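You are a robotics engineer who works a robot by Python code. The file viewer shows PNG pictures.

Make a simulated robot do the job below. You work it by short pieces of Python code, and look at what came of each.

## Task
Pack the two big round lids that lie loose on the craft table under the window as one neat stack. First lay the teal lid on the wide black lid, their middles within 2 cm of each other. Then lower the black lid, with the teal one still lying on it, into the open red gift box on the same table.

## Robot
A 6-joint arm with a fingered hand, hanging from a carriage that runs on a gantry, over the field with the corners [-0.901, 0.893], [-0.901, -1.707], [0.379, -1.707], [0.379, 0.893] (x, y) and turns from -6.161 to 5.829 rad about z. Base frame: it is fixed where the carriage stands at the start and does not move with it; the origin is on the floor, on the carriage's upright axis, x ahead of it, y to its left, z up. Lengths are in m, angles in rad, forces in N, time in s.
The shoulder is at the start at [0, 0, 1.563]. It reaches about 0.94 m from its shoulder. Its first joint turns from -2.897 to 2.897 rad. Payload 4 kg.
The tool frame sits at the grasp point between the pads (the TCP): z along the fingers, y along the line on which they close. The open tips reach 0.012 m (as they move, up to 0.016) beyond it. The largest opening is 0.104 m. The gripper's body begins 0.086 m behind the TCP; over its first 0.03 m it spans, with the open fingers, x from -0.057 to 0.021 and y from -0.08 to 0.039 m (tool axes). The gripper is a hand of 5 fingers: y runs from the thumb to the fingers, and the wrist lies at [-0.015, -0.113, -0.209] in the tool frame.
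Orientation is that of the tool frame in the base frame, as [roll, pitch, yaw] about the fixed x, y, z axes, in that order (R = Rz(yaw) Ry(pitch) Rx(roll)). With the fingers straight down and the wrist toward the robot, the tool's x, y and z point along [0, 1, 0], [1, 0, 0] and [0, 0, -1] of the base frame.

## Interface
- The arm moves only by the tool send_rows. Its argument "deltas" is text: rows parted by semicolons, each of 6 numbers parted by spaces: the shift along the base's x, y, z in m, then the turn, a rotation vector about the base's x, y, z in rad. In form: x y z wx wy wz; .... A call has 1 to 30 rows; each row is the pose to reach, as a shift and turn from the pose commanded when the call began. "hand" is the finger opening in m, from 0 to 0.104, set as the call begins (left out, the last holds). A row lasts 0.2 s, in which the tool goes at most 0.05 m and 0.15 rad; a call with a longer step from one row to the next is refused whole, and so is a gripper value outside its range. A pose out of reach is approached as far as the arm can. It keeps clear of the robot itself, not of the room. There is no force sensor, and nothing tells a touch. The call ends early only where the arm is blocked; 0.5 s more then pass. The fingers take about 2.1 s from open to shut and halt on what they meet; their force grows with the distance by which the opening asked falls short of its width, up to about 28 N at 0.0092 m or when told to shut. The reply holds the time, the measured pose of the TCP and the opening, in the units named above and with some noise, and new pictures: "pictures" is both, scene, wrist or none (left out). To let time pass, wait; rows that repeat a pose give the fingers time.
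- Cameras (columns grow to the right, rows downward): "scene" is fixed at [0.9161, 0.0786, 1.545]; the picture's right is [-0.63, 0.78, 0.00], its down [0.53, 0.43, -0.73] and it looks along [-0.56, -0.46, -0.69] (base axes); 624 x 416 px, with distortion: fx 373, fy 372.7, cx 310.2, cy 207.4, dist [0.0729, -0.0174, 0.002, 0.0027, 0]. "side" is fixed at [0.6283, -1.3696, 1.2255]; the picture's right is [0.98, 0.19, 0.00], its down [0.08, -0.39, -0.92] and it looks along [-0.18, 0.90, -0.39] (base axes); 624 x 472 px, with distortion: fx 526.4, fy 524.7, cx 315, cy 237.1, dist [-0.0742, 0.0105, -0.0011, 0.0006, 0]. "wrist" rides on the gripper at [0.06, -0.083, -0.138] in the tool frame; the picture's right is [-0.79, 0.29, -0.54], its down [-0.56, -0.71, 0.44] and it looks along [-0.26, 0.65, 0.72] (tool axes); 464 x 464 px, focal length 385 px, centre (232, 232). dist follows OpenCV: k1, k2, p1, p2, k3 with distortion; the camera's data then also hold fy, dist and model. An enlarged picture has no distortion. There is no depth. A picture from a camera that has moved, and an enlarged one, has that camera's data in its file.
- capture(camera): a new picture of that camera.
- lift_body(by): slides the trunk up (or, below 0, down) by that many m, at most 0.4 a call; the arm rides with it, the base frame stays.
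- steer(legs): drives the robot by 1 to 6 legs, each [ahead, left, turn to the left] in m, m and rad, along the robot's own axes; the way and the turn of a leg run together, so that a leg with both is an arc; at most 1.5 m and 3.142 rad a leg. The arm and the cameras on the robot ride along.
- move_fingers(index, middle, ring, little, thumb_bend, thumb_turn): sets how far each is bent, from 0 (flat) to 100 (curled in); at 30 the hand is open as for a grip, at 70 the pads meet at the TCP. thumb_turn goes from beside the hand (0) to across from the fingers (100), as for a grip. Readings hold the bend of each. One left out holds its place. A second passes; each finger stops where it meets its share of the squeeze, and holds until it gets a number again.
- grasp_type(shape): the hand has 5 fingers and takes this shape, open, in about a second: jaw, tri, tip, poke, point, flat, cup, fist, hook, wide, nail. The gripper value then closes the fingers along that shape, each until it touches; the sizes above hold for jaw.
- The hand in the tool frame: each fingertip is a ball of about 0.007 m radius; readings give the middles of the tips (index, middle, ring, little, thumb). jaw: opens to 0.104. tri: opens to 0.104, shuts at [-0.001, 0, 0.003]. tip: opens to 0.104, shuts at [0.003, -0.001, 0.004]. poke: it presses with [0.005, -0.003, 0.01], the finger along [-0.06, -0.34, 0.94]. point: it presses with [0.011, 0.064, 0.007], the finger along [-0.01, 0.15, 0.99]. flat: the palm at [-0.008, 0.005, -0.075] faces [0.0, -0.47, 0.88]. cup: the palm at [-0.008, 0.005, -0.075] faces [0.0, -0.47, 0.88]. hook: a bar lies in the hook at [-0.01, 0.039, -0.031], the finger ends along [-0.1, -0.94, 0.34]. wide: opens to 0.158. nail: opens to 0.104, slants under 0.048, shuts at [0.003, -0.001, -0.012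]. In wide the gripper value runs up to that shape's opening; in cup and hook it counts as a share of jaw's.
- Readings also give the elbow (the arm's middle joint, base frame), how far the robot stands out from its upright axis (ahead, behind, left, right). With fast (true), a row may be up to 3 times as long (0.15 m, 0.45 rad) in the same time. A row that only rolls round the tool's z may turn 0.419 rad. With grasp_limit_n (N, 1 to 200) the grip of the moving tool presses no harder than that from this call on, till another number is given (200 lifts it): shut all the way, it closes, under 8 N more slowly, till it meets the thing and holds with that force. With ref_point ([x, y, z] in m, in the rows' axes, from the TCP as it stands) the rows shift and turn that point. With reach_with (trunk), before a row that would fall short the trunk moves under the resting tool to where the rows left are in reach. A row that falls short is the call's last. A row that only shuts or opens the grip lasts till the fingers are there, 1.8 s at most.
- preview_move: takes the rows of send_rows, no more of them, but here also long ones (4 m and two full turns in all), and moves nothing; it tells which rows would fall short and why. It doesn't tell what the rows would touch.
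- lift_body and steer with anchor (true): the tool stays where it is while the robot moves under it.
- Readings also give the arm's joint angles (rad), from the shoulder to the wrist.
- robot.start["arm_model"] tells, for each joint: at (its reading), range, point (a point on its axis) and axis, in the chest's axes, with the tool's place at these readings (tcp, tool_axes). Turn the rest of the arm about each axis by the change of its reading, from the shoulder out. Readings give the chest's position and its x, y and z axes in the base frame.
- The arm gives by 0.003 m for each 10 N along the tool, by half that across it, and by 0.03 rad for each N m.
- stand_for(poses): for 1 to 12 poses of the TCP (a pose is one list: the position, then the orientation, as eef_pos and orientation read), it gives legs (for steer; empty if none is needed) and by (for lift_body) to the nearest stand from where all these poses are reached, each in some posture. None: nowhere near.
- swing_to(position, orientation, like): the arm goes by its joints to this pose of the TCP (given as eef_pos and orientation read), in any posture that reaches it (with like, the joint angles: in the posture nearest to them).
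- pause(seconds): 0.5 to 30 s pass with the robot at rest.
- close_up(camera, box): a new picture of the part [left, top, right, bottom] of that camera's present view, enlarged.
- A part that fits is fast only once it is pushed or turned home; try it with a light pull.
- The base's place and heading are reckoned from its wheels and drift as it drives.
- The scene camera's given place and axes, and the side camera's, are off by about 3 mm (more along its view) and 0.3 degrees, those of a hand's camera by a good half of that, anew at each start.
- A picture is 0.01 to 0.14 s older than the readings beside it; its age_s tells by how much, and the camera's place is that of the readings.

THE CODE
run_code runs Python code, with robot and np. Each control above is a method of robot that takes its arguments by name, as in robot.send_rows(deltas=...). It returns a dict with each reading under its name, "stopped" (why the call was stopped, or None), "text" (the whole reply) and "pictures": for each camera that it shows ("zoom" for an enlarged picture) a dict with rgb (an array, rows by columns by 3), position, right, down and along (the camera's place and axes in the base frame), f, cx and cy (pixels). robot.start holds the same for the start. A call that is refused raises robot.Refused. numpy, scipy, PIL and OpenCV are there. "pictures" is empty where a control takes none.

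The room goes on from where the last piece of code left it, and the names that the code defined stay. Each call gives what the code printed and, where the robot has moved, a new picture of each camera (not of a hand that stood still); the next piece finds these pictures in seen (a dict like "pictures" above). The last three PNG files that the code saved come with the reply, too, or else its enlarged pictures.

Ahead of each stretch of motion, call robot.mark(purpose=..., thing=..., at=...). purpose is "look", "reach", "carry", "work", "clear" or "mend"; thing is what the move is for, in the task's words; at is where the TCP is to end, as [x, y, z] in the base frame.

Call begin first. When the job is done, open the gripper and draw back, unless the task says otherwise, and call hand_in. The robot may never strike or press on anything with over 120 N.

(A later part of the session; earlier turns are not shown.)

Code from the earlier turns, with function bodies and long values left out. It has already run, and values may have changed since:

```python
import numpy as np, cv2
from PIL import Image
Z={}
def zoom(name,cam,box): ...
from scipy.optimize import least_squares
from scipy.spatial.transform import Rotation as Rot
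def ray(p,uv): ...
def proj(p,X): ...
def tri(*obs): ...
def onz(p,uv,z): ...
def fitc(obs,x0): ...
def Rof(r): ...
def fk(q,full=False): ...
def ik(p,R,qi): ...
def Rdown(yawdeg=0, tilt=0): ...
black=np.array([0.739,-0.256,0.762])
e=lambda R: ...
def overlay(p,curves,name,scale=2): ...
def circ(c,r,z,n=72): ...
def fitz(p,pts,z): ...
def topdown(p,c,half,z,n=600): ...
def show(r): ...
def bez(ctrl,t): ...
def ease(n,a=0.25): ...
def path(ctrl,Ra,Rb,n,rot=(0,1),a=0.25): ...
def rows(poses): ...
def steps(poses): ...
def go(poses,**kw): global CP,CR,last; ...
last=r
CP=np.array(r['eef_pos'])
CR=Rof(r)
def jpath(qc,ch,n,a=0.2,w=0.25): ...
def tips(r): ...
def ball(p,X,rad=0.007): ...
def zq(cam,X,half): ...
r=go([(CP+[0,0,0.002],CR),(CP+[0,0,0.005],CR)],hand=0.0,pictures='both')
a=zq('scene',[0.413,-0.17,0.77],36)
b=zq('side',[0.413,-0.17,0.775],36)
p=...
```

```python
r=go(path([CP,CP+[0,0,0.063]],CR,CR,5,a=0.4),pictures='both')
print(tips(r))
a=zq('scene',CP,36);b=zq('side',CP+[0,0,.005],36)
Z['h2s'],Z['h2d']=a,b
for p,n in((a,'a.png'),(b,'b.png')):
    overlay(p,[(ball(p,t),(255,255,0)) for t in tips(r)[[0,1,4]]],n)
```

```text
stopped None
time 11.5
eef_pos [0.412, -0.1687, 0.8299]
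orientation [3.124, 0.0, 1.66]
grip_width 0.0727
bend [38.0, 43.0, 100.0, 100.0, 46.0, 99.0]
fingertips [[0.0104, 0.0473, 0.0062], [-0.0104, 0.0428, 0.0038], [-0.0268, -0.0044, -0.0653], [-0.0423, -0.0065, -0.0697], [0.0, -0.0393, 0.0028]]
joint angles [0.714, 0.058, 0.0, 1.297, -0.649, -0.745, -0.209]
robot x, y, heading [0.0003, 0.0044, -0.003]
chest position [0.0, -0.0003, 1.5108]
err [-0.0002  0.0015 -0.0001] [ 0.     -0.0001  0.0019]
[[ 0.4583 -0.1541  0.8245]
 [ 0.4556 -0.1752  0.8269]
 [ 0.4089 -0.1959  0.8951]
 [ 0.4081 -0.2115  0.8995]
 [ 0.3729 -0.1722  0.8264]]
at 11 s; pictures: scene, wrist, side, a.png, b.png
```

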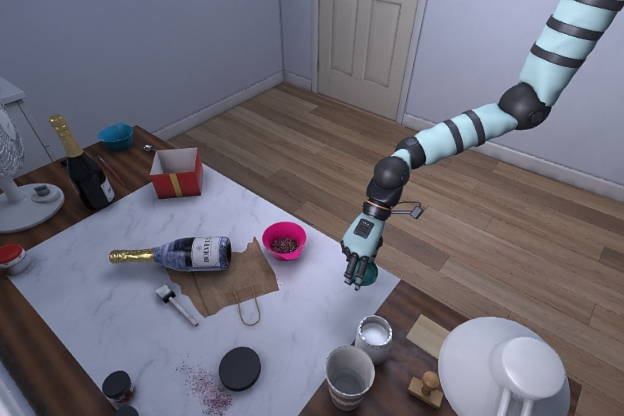

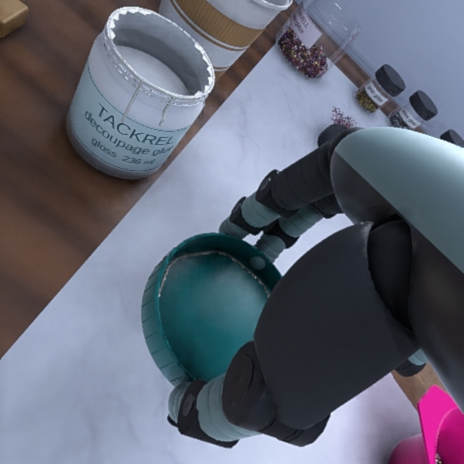

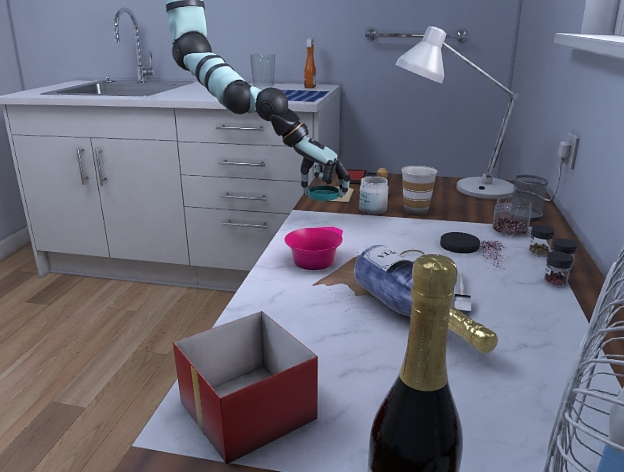

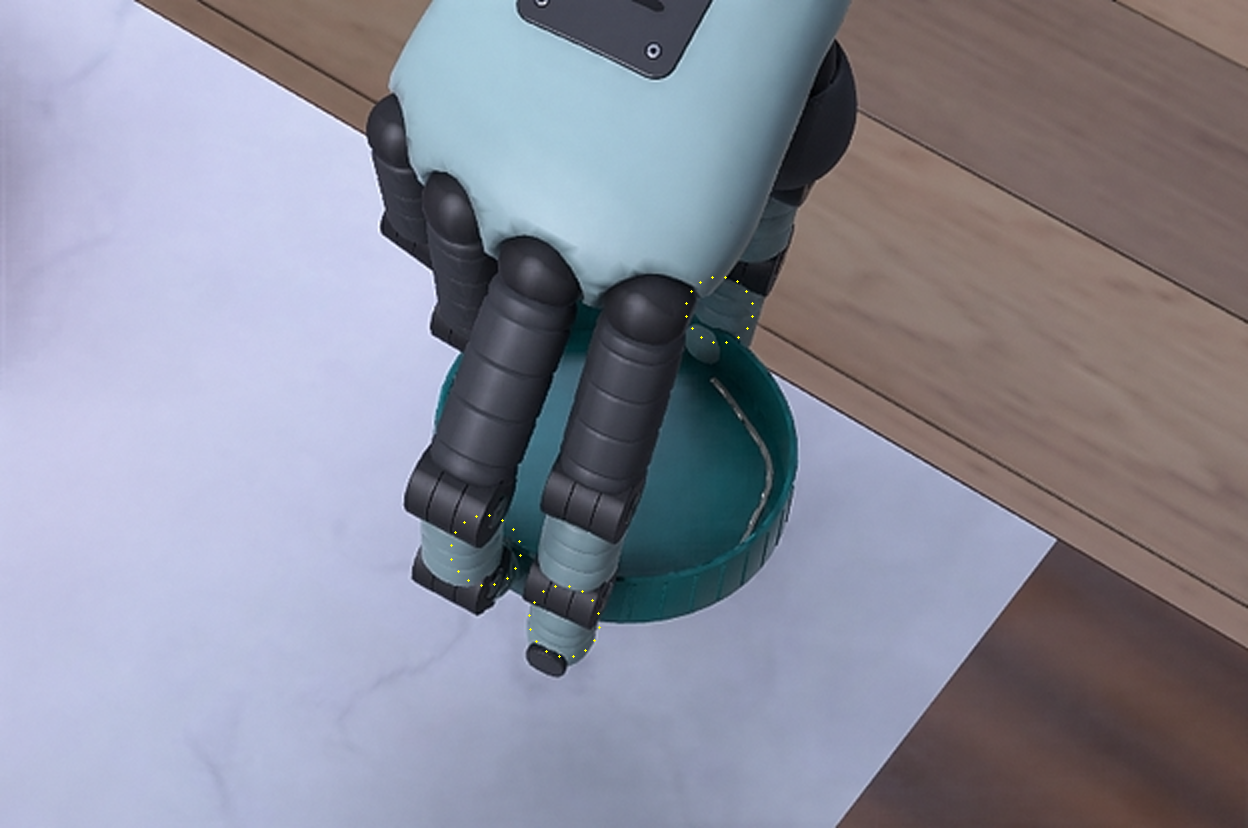

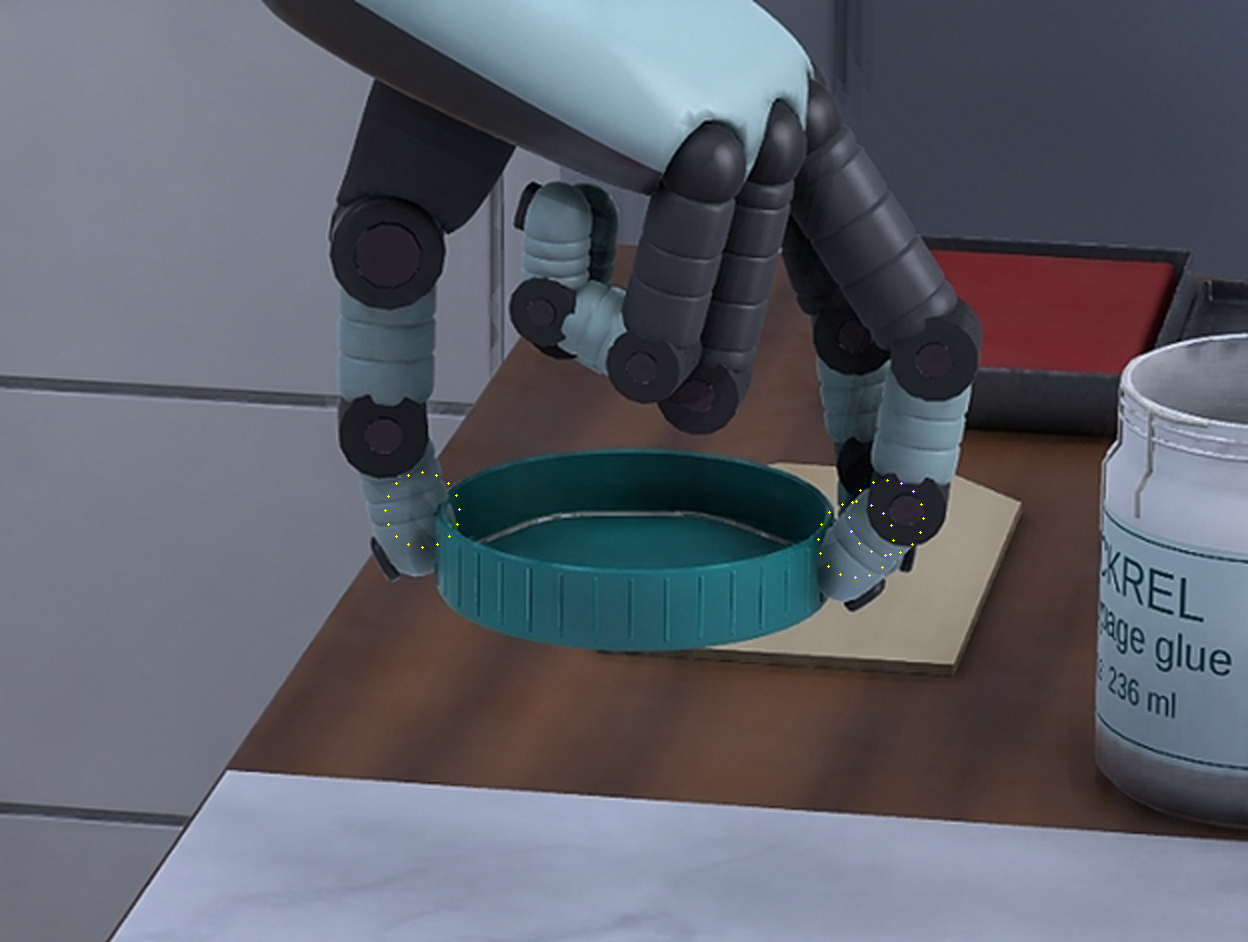

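```python
th=np.radians(52)
Rz=Rot.from_euler('z',th).as_matrix()
rel=np.array(last['eef_pos'])+Rof(last)@np.array([0.001,0.001,0])
dd=(black-Rz@rel)[:2]
V=np.array([[np.sin(th),-(1-np.cos(th))],[1-np.cos(th),np.sin(th)]])/th
al=np.linalg.solve(V,dd);print(dd,al)
Pb,Rb_=np.array(last['eef_pos']),Rof(last)
r=robot.steer(legs=[[float(al[0]),float(al[1]),float(th)]]);last=r;show(r);print(r['chest axes'])
```

```text
[ 0.3527 -0.4782] [ 0.1112 -0.605 ]
stopped None
time 14.9
eef_pos [0.7372, -0.2468, 0.8292]
orientation [3.125, -0.001, 2.582]
grip_width 0.0724
bend [38.0, 43.0, 100.0, 100.0, 46.0, 99.0]
fingertips [[0.0104, 0.0473, 0.0062], [-0.0104, 0.0428, 0.0038], [-0.0268, -0.0044, -0.0653], [-0.0433, -0.0066, -0.0715], [0.0, -0.0393, 0.0028]]
joint angles [0.714, 0.059, 0.0, 1.293, -0.649, -0.744, -0.209]
robot x, y, heading [0.3529, -0.4741, 0.923]
chest position [0.3523, -0.4722, 1.5124]
[[0.6039, 0.797, 0.0], [-0.797, 0.6039, 0.0], [0.0, 0.0, 1.0]]
at 15 s; pictures: scene, wrist, side
```

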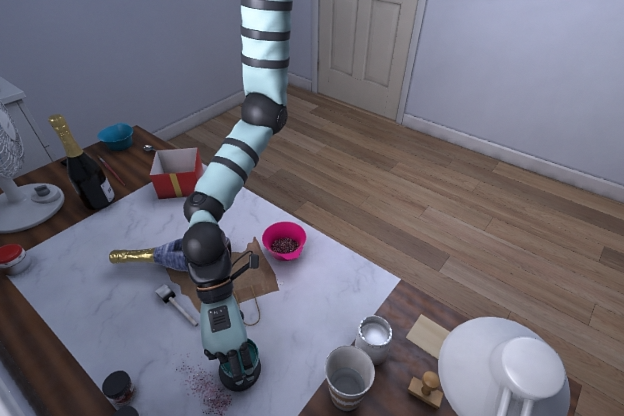

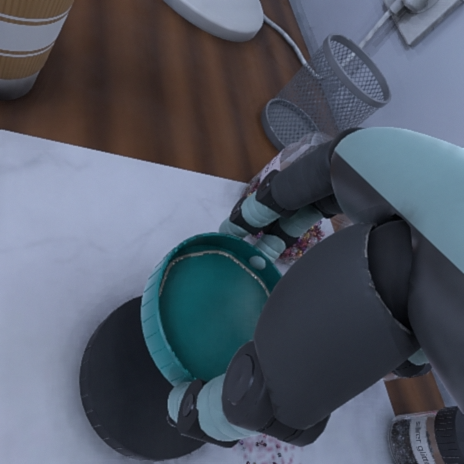

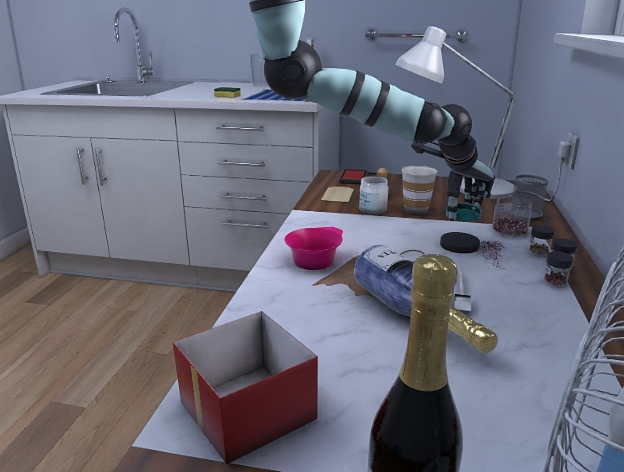

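```python
CP=np.array(last['eef_pos']);CR=Rof(last)
a=zq('scene',[0.738,-0.25,0.80],36);b=zq('side',[0.738,-0.25,0.795],36)
Z['h3s'],Z['h3d']=a,b
for p,n in((a,'a.png'),(b,'b.png')):
    overlay(p,[(ball(p,t),(255,255,0)) for t in tips(last)[[0,1,4]]],n)
w=robot.capture(camera='wrist')['pictures']['wrist'];Z['h3w']=w
overlay(w,[(circ(black,.0425,.7615),(255,255,0))],'w.png');
```

```text
at 15 s; pictures: a.png, b.png, w.png
```

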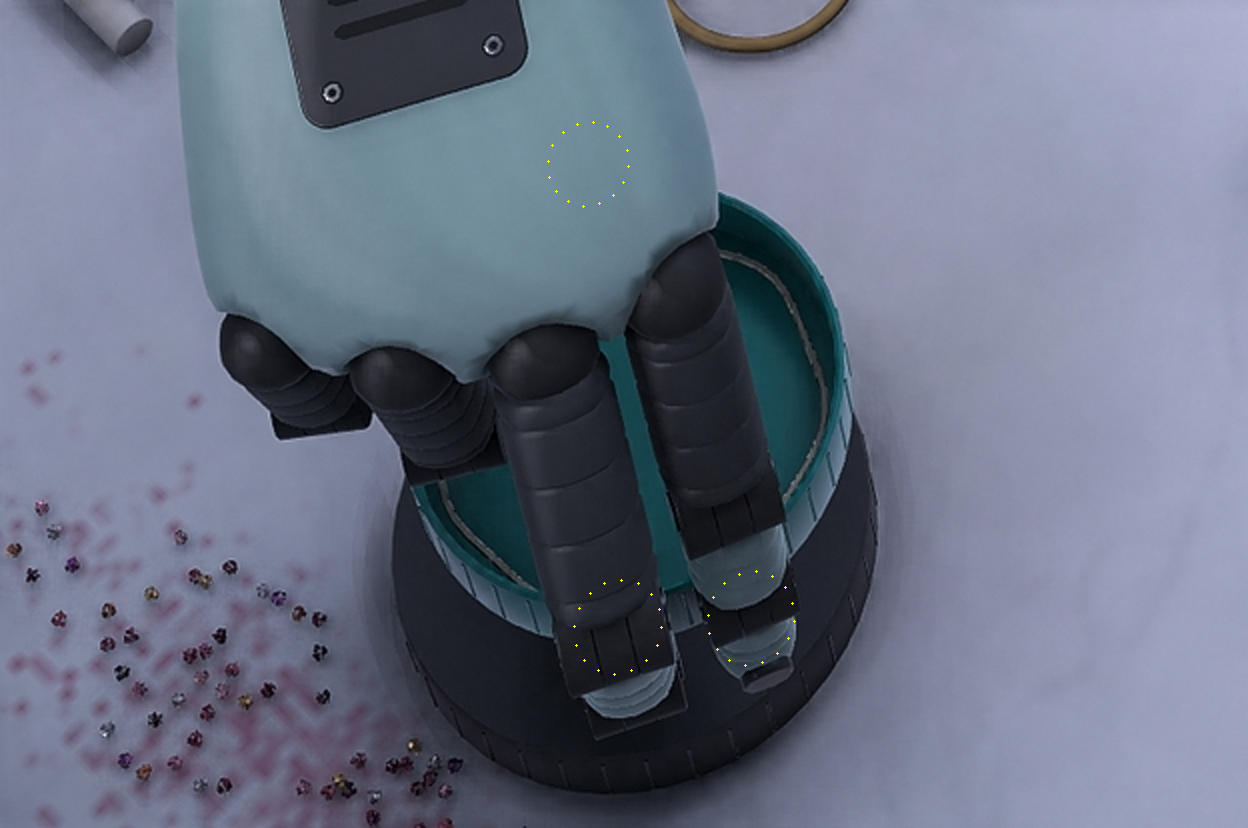

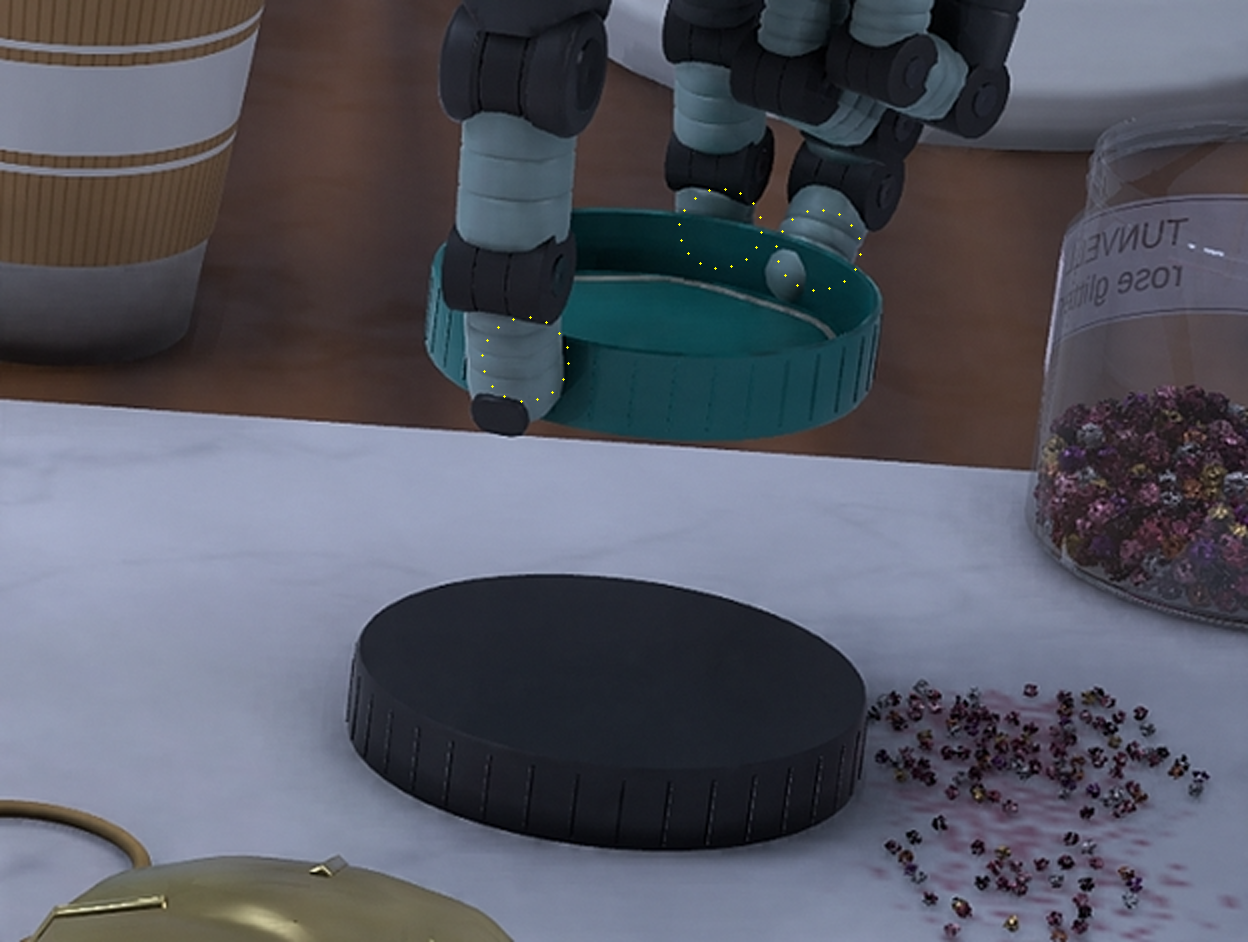

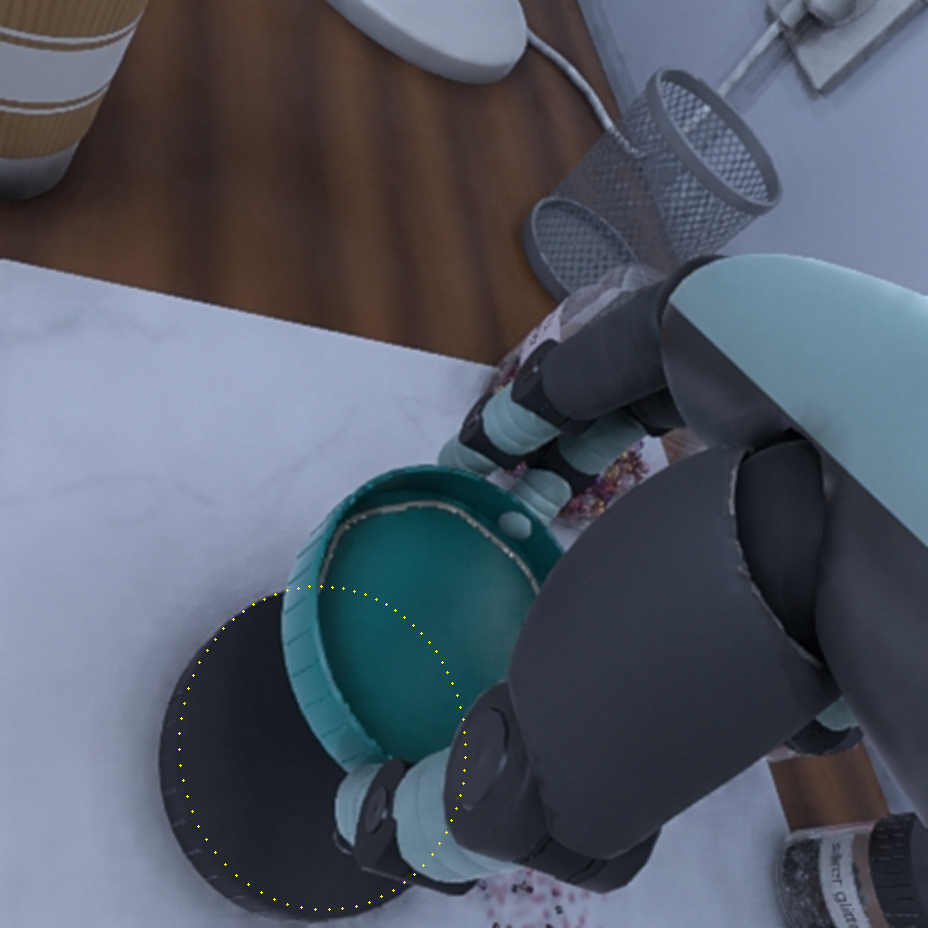

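```python
def h(pts): return [((u+.5)/2-.5,(v+.5)/2-.5) for u,v in pts]
def fit3(obs,x0,r):
    def f(q):
        n=np.array([q[3],q[4],1.]);n/=np.linalg.norm(n);res=[]
        for p,pts in obs:
            for uv in pts:
                o,d=ray(p,uv);X=o+d*((q[:3]-o)@n)/(d@n);res.append(np.linalg.norm(X-q[:3])-r)
        return res
    o=least_squares(f,list(x0)+[0,0]);return o.x,np.abs(o.fun).max()
sp=h([(720,192),(790,236),(833,303),(846,380),(830,455),(790,510),(680,594),(530,598),(460,551),(415,488)])
dp=h([(433,265),(445,243),(580,208),(670,211),(780,233),(860,271),(882,310),(850,341),(780,354),(700,356),(620,349),(570,340)])
x,er=fit3([(Z['h3s'],sp),(Z['h3d'],dp)],[0.738,-0.25,0.83],0.037);print(x,er)
print(fitc([(Z['h3s'],sp),(Z['h3d'],dp)],[0.738,-0.25,0.83,.037]))
print(fitz(Z['h3s'],sp,x[2]),fitz(Z['h3d'],dp,x[2]))
print('tool-frame',CR.T@(x[:3]-CP))
TH=x
a=overlay(Z['h3s'],[(circ(x,.037,x[2]),(255,255,0)),(circ(x,.037,x[2]-.015),(255,0,0))],'a.png')
a=overlay(Z['h3d'],[(circ(x,.037,x[2]),(255,255,0)),(circ(x,.037,x[2]-.015),(255,0,0)),(circ([0.7375,-0.2577],.0425,.7615),(0,255,0))],'b.png')
```

```text
[ 0.7403 -0.2435  0.8283  0.0118  0.0011] 0.0011116130498951202
(array([ 0.7403, -0.2434,  0.8282,  0.0369]), np.float64(0.001082246991260187))
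[ 0.7407 -0.2434  0.0369] [ 0.7397 -0.2435  0.037 ]
tool-frame [-0.0009  0.0044  0.001 ]
at 15 s; pictures: a.png, b.png
```

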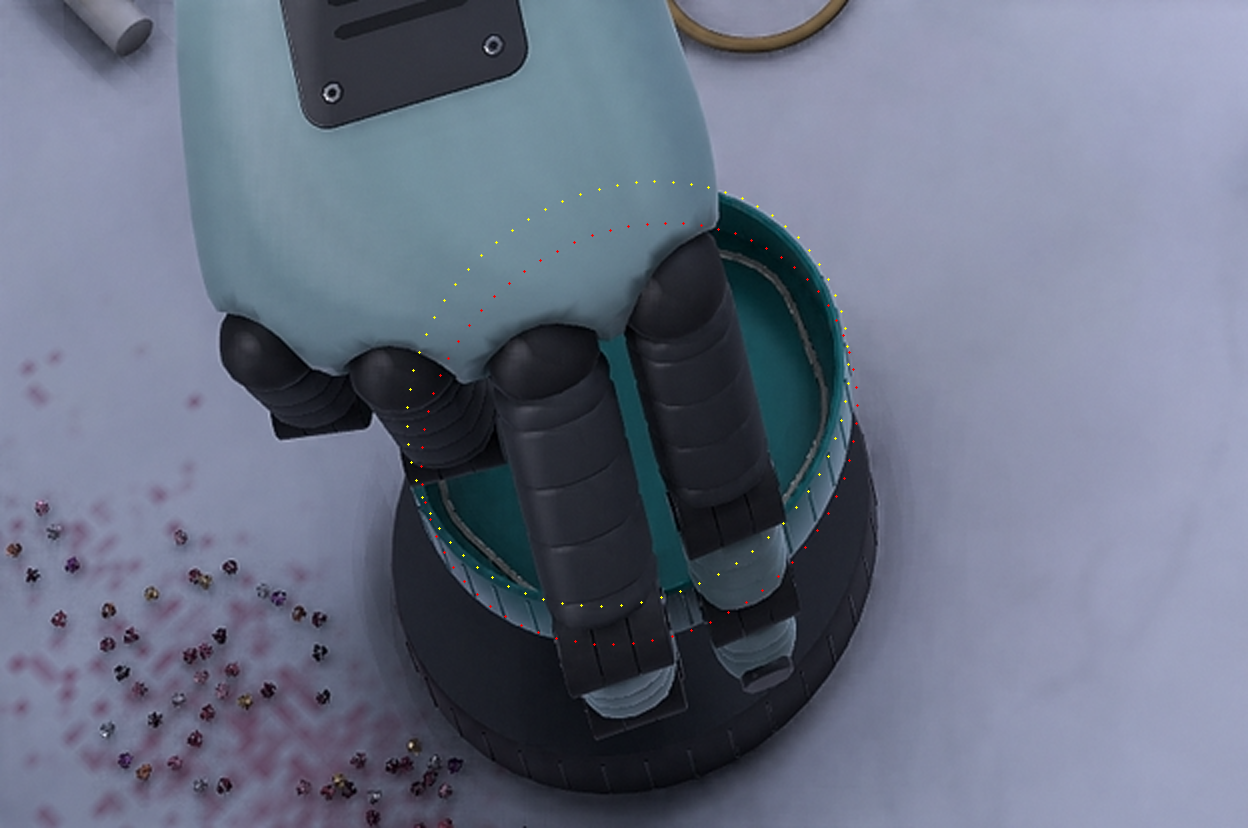

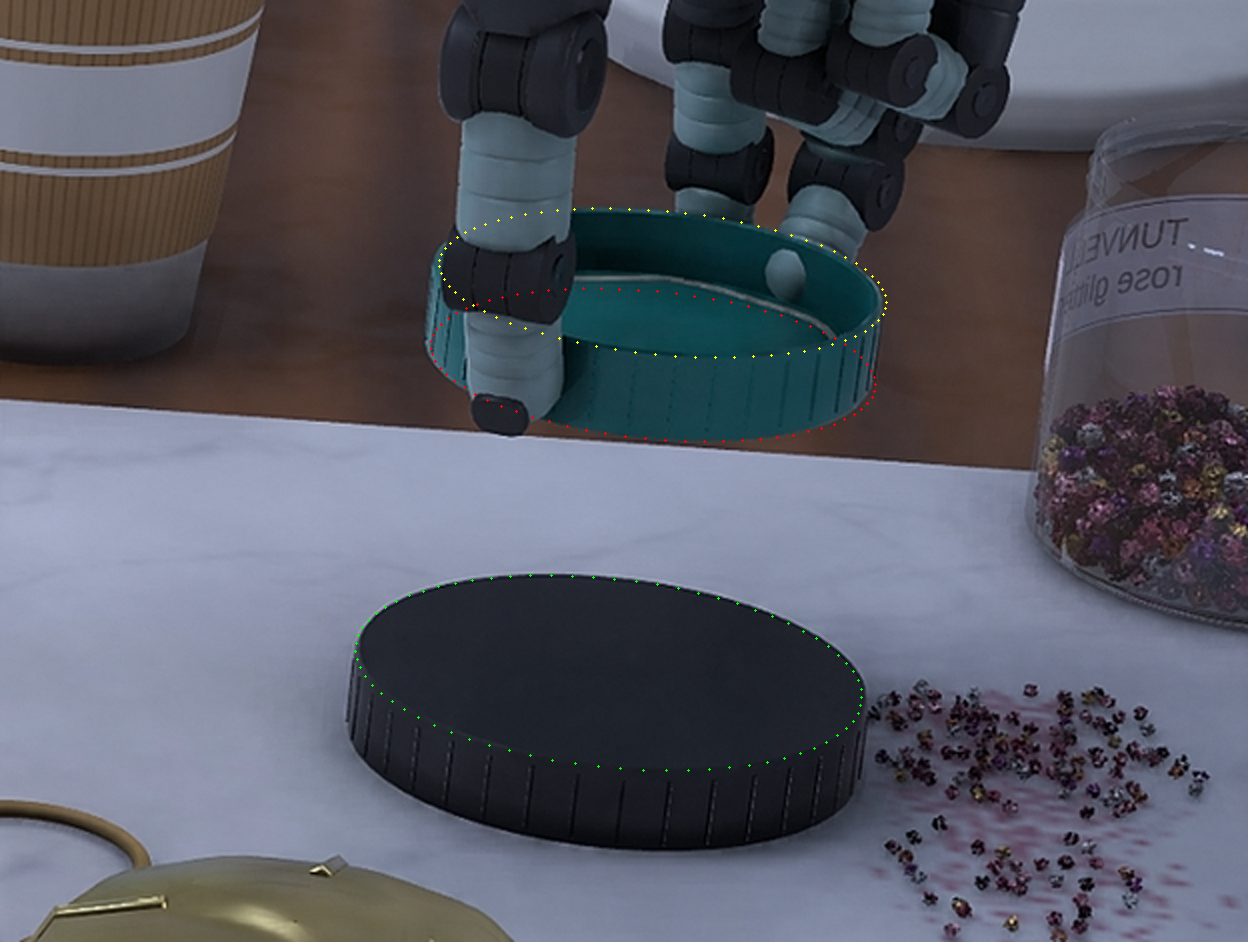

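```python
tgt=CP+np.array([-0.0002,-0.0117,-0.0522])
robot.mark(purpose='carry',thing='teal lid',at=[float(v) for v in tgt])
r=go(path([CP,[tgt[0],tgt[1],0.81],tgt],CR,CR,7,a=0.45),pictures='both')
a=zq('scene',[0.738,-0.255,0.775],36);b=zq('side',[0.738,-0.255,0.775],36)
Z['h4s'],Z['h4d']=a,b
overlay(a,[(circ([0.740,-0.2555],.037,0.7763),(255,255,0))],'a.png')
overlay(b,[(circ([0.7375,-0.2577],.037,0.7763),(255,255,0)),(circ([0.7375,-0.2577],.037,.7615),(255,0,0))],'b.png');
```

```text
stopped None
time 16.8
eef_pos [0.7374, -0.2581, 0.7775]
orientation [3.125, 0.0, 2.582]
grip_width 0.0724
bend [38.0, 43.0, 100.0, 100.0, 46.0, 99.0]
fingertips [[0.0104, 0.0473, 0.0062], [-0.0104, 0.0428, 0.0038], [-0.0268, -0.0044, -0.0653], [-0.0433, -0.0066, -0.0715], [0.0, -0.0393, 0.0028]]
joint angles [0.733, 0.112, 0.0, 1.049, -0.576, -0.59, -0.356]
robot x, y, heading [0.3531, -0.4743, 0.925]
chest position [0.3525, -0.4724, 1.5124]
err [0.0004 0.0004 0.0005] [-0.0005 -0.0008  0.    ]
at 17 s; pictures: scene, wrist, side, a.png, b.png
```

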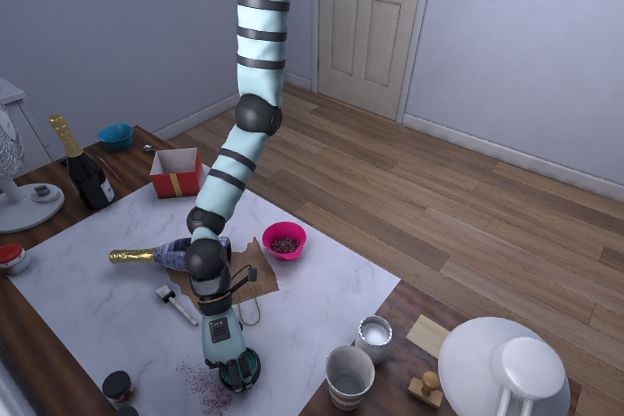

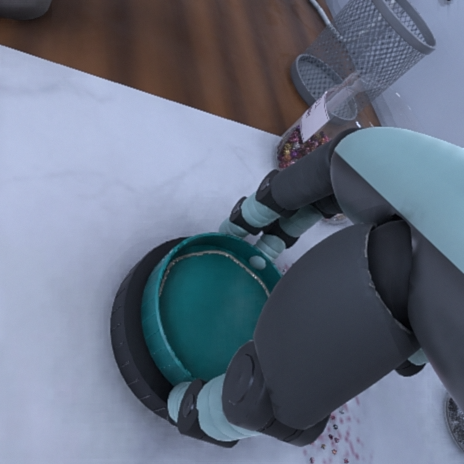

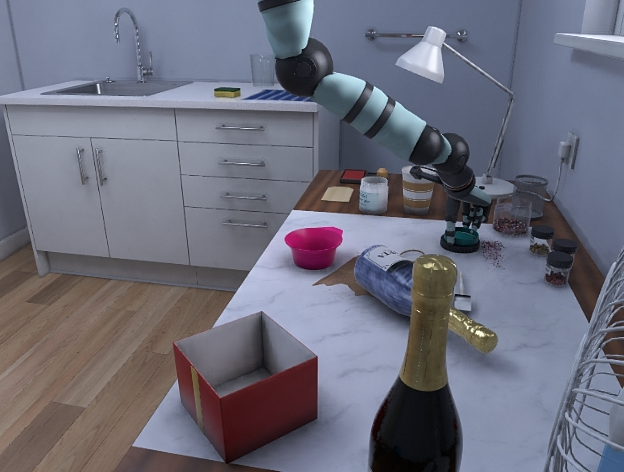

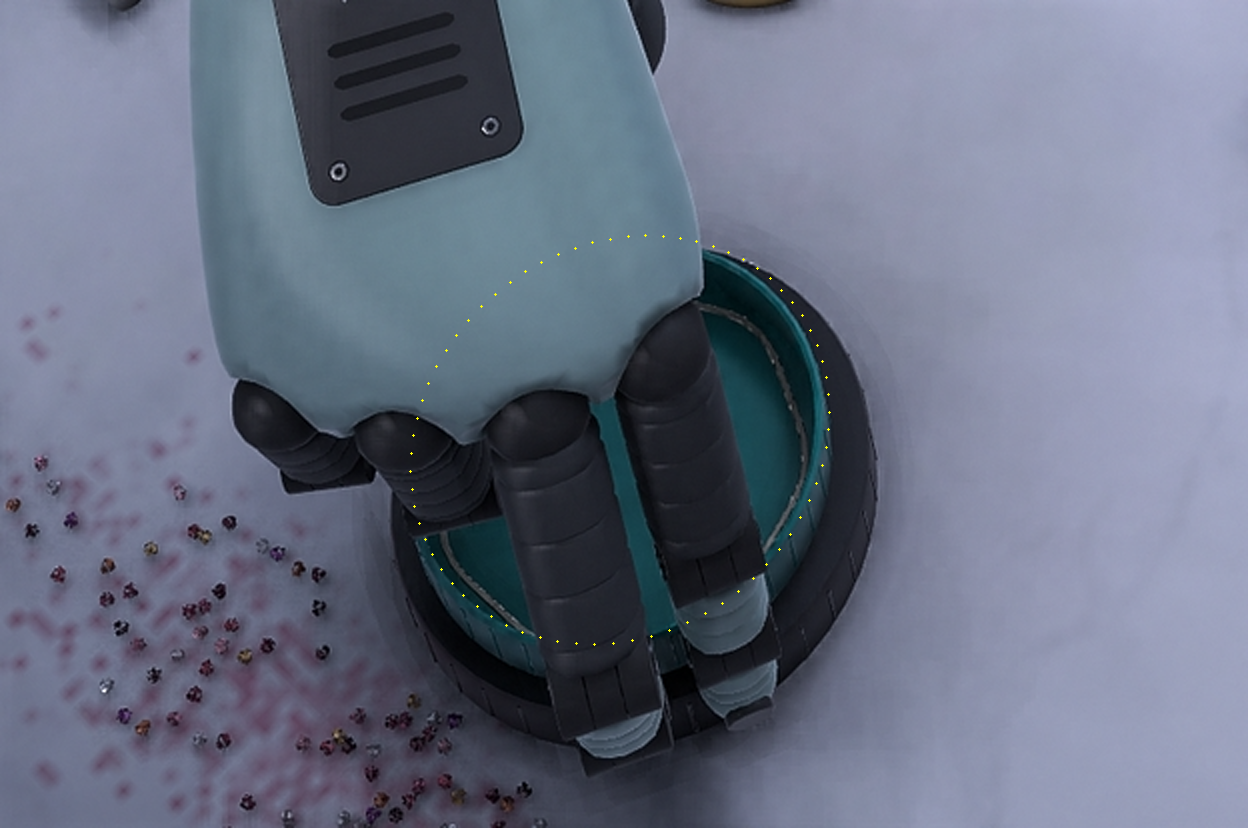

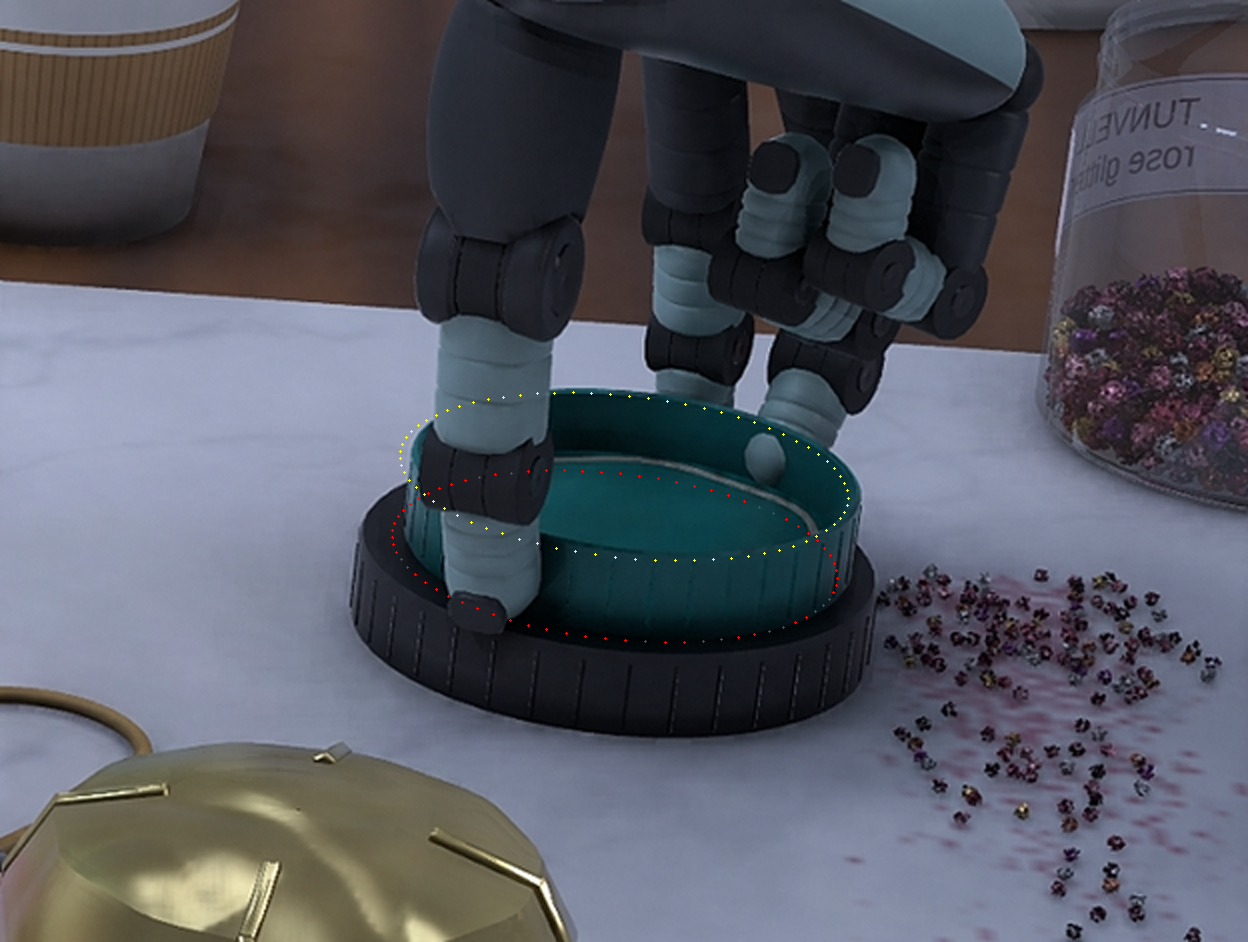

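```python
r=go([(CP+[0,0,-0.0012],CR)])
robot.mark(purpose='clear',thing='teal lid',at=[float(v) for v in CP])
r=go([(CP,CR)],hand=0.104,pictures='both')
a=zq('scene',[0.738,-0.255,0.775],36);b=zq('side',[0.738,-0.255,0.775],36)
Z['h5s'],Z['h5d']=a,b
overlay(a,[(circ([0.740,-0.2555],.037,0.7763),(255,255,0))]+[(ball(a,t),(0,255,0)) for t in tips(last)[[0,1,4]]],'a.png')
overlay(b,[(circ([0.7375,-0.2577],.037,0.7763),(255,255,0))]+[(ball(b,t),(0,255,0)) for t in tips(last)[[0,1,4]]],'b.png');
```

```text
stopped None
time 17.3
eef_pos [0.7378, -0.2581, 0.777]
orientation [3.122, -0.002, 2.581]
grip_width 0.0734
bend [38.0, 43.0, 100.0, 100.0, 45.0, 99.0]
fingertips [[0.0104, 0.0473, 0.0062], [-0.0104, 0.0428, 0.0038], [-0.0268, -0.0044, -0.0653], [-0.0433, -0.0066, -0.0715], [0.0003, -0.0395, 0.0029]]
joint angles [0.733, 0.113, 0.0, 1.045, -0.574, -0.586, -0.358]
robot x, y, heading [0.3531, -0.4743, 0.925]
chest position [0.3525, -0.4723, 1.5124]
err [0.0008 0.0004 0.0012] [ 0.0031 -0.0007 -0.001 ]
stopped None
time 19.1
eef_pos [0.737, -0.2573, 0.7743]
orientation [3.124, -0.001, 2.58]
grip_width 0.0972
bend [31.0, 30.0, 95.0, 96.0, 33.0, 98.0]
fingertips [[0.0108, 0.0578, 0.0033], [-0.0101, 0.0595, 0.0042], [-0.0262, -0.0079, -0.0556], [-0.0415, -0.0102, -0.0622], [-0.0002, -0.0596, 0.0009]]
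joint angles [0.733, 0.113, 0.0, 1.04, -0.572, -0.585, -0.36]
robot x, y, heading [0.3531, -0.4743, 0.925]
chest position [0.3525, -0.4724, 1.5124]
err [ 0.      0.0012 -0.0015] [ 0.0008 -0.0005 -0.002 ]
at 19 s; pictures: scene, wrist, side, a.png, b.png
```

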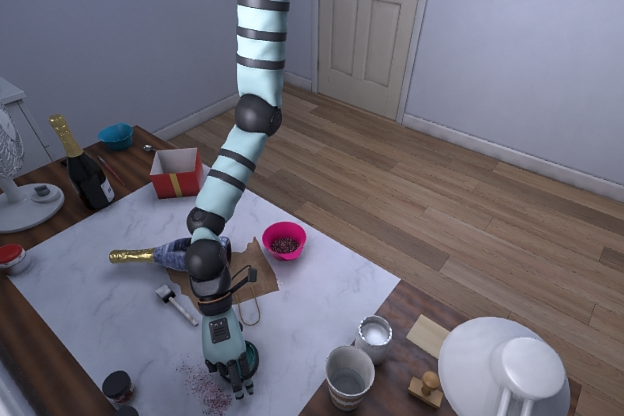

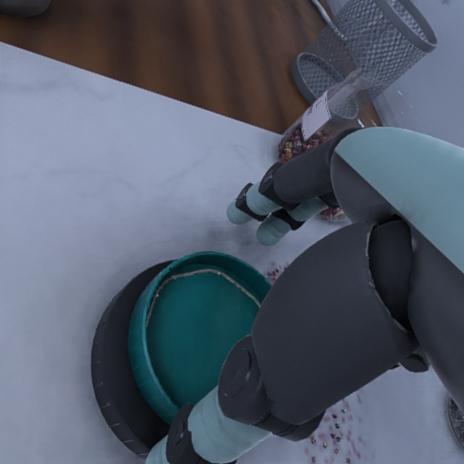

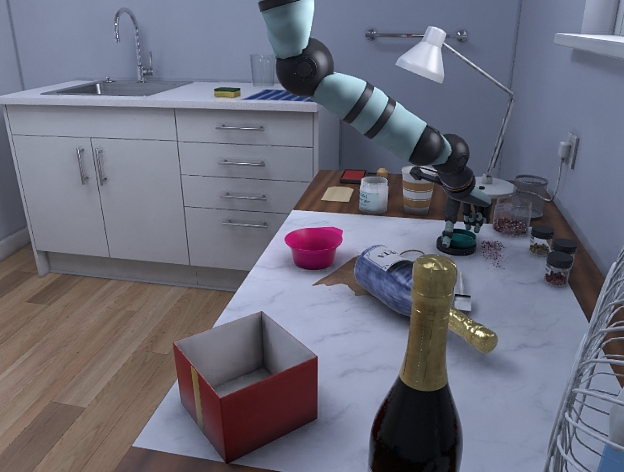

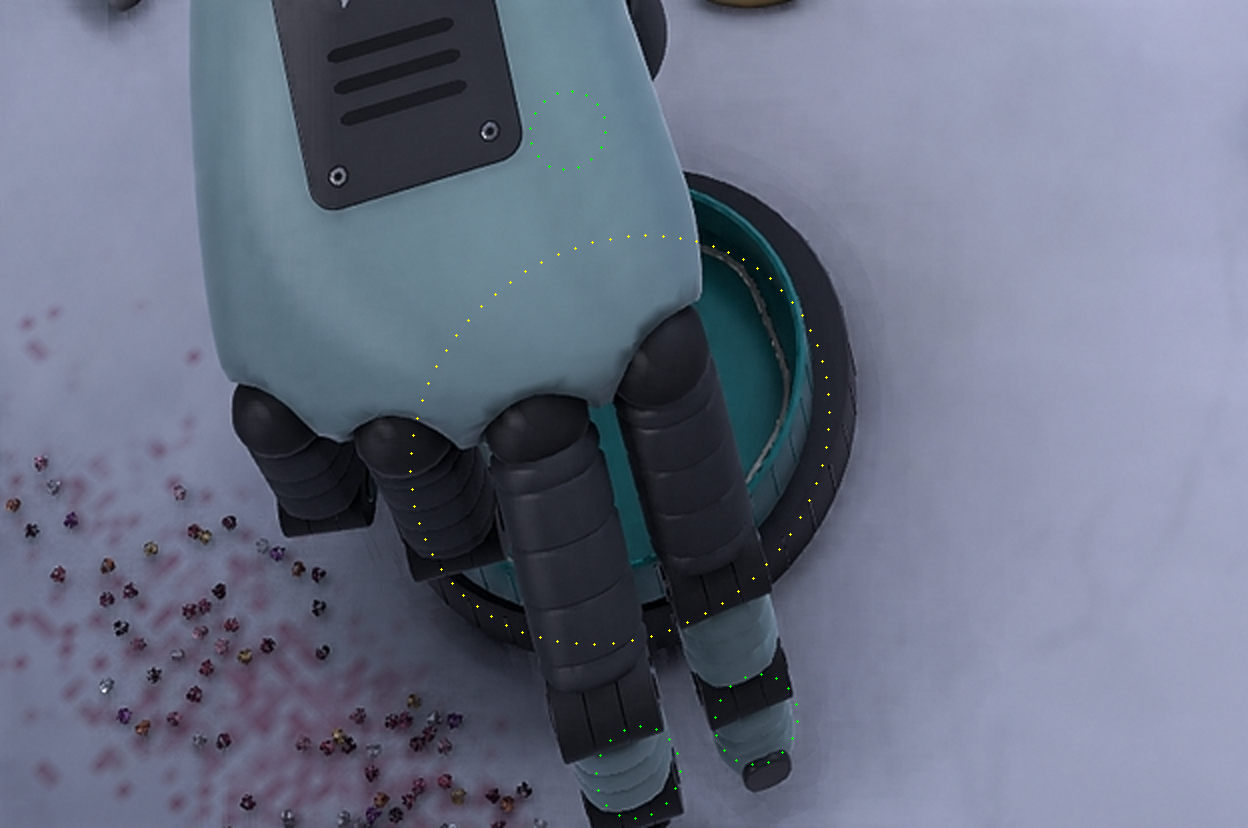

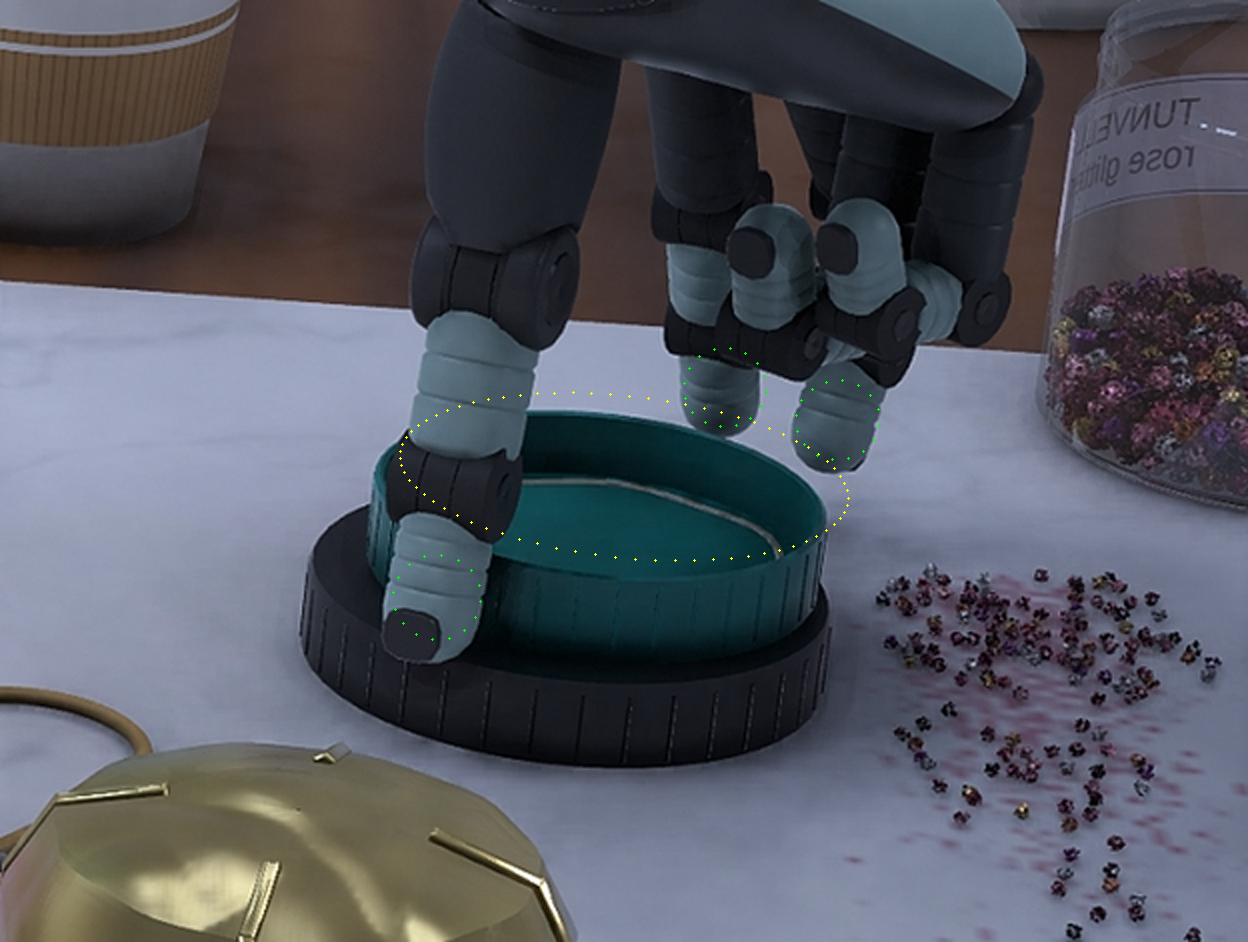

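```python
ts_=h([(692,187),(750,222),(795,285),(808,350),(795,420),(760,482),(655,566),(500,566)])
td_=h([(374,480),(390,447),(540,411),(640,417),(740,446),(805,485),(826,525),(800,556),(720,576),(630,578),(540,568),(497,558)])
bs_=h([(690,172),(760,197),(820,262),(846,340),(842,420),(810,495),(775,540)])
bd_=h([(310,565),(322,532),(365,505),(330,611),(380,641),(500,672),(600,681),(700,677),(780,657),(825,620),(828,598)])
print('teal',fitc([(Z['h5s'],ts_),(Z['h5d'],td_)],[0.73,-0.27,0.776,.037]),fitz(Z['h5s'],ts_,.7763),fitz(Z['h5d'],td_,.7763))
def fitr(p,pts,z,r):
    X=np.array([onz(p,uv,z)[:2] for uv in pts])
    return least_squares(lambda q:np.hypot(*(X-q).T)-r,[0.73,-0.27]).x
bs,bd=fitr(Z['h5s'],bs_,.7615,.0425),fitr(Z['h5d'],bd_,.7615,.0425)
tS,tD=fitr(Z['h5s'],ts_,.7763,.037),fitr(Z['h5d'],td_,.7763,.037)
print('black',bs,bd,'teal',tS,tD)
overlay(Z['h5s'],[(circ(tS,.037,0.7763),(255,255,0)),(circ(bs,.0425,.7615),(255,0,0)),(circ(bs,.0428,.746),(0,255,0))],'a.png')
overlay(Z['h5d'],[(circ(tD,.037,0.7763),(255,255,0)),(circ(bd,.0425,.7615),(255,0,0)),(circ(bd,.0428,.746),(0,255,0))],'b.png');
print(robot.capture(camera='side').keys())
```

```text
teal (array([ 0.7337, -0.2661,  0.7759,  0.0367]), np.float64(0.001081105311395339)) [ 0.7346 -0.2665  0.0372] [ 0.7331 -0.267   0.0368]
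black [ 0.7312 -0.2688] [ 0.7284 -0.2714] teal [ 0.7345 -0.2663] [ 0.7331 -0.267 ]
dict_keys(['stopped', 'text', 'taken', 'pictures'])
at 19 s; pictures: a.png, b.png
```

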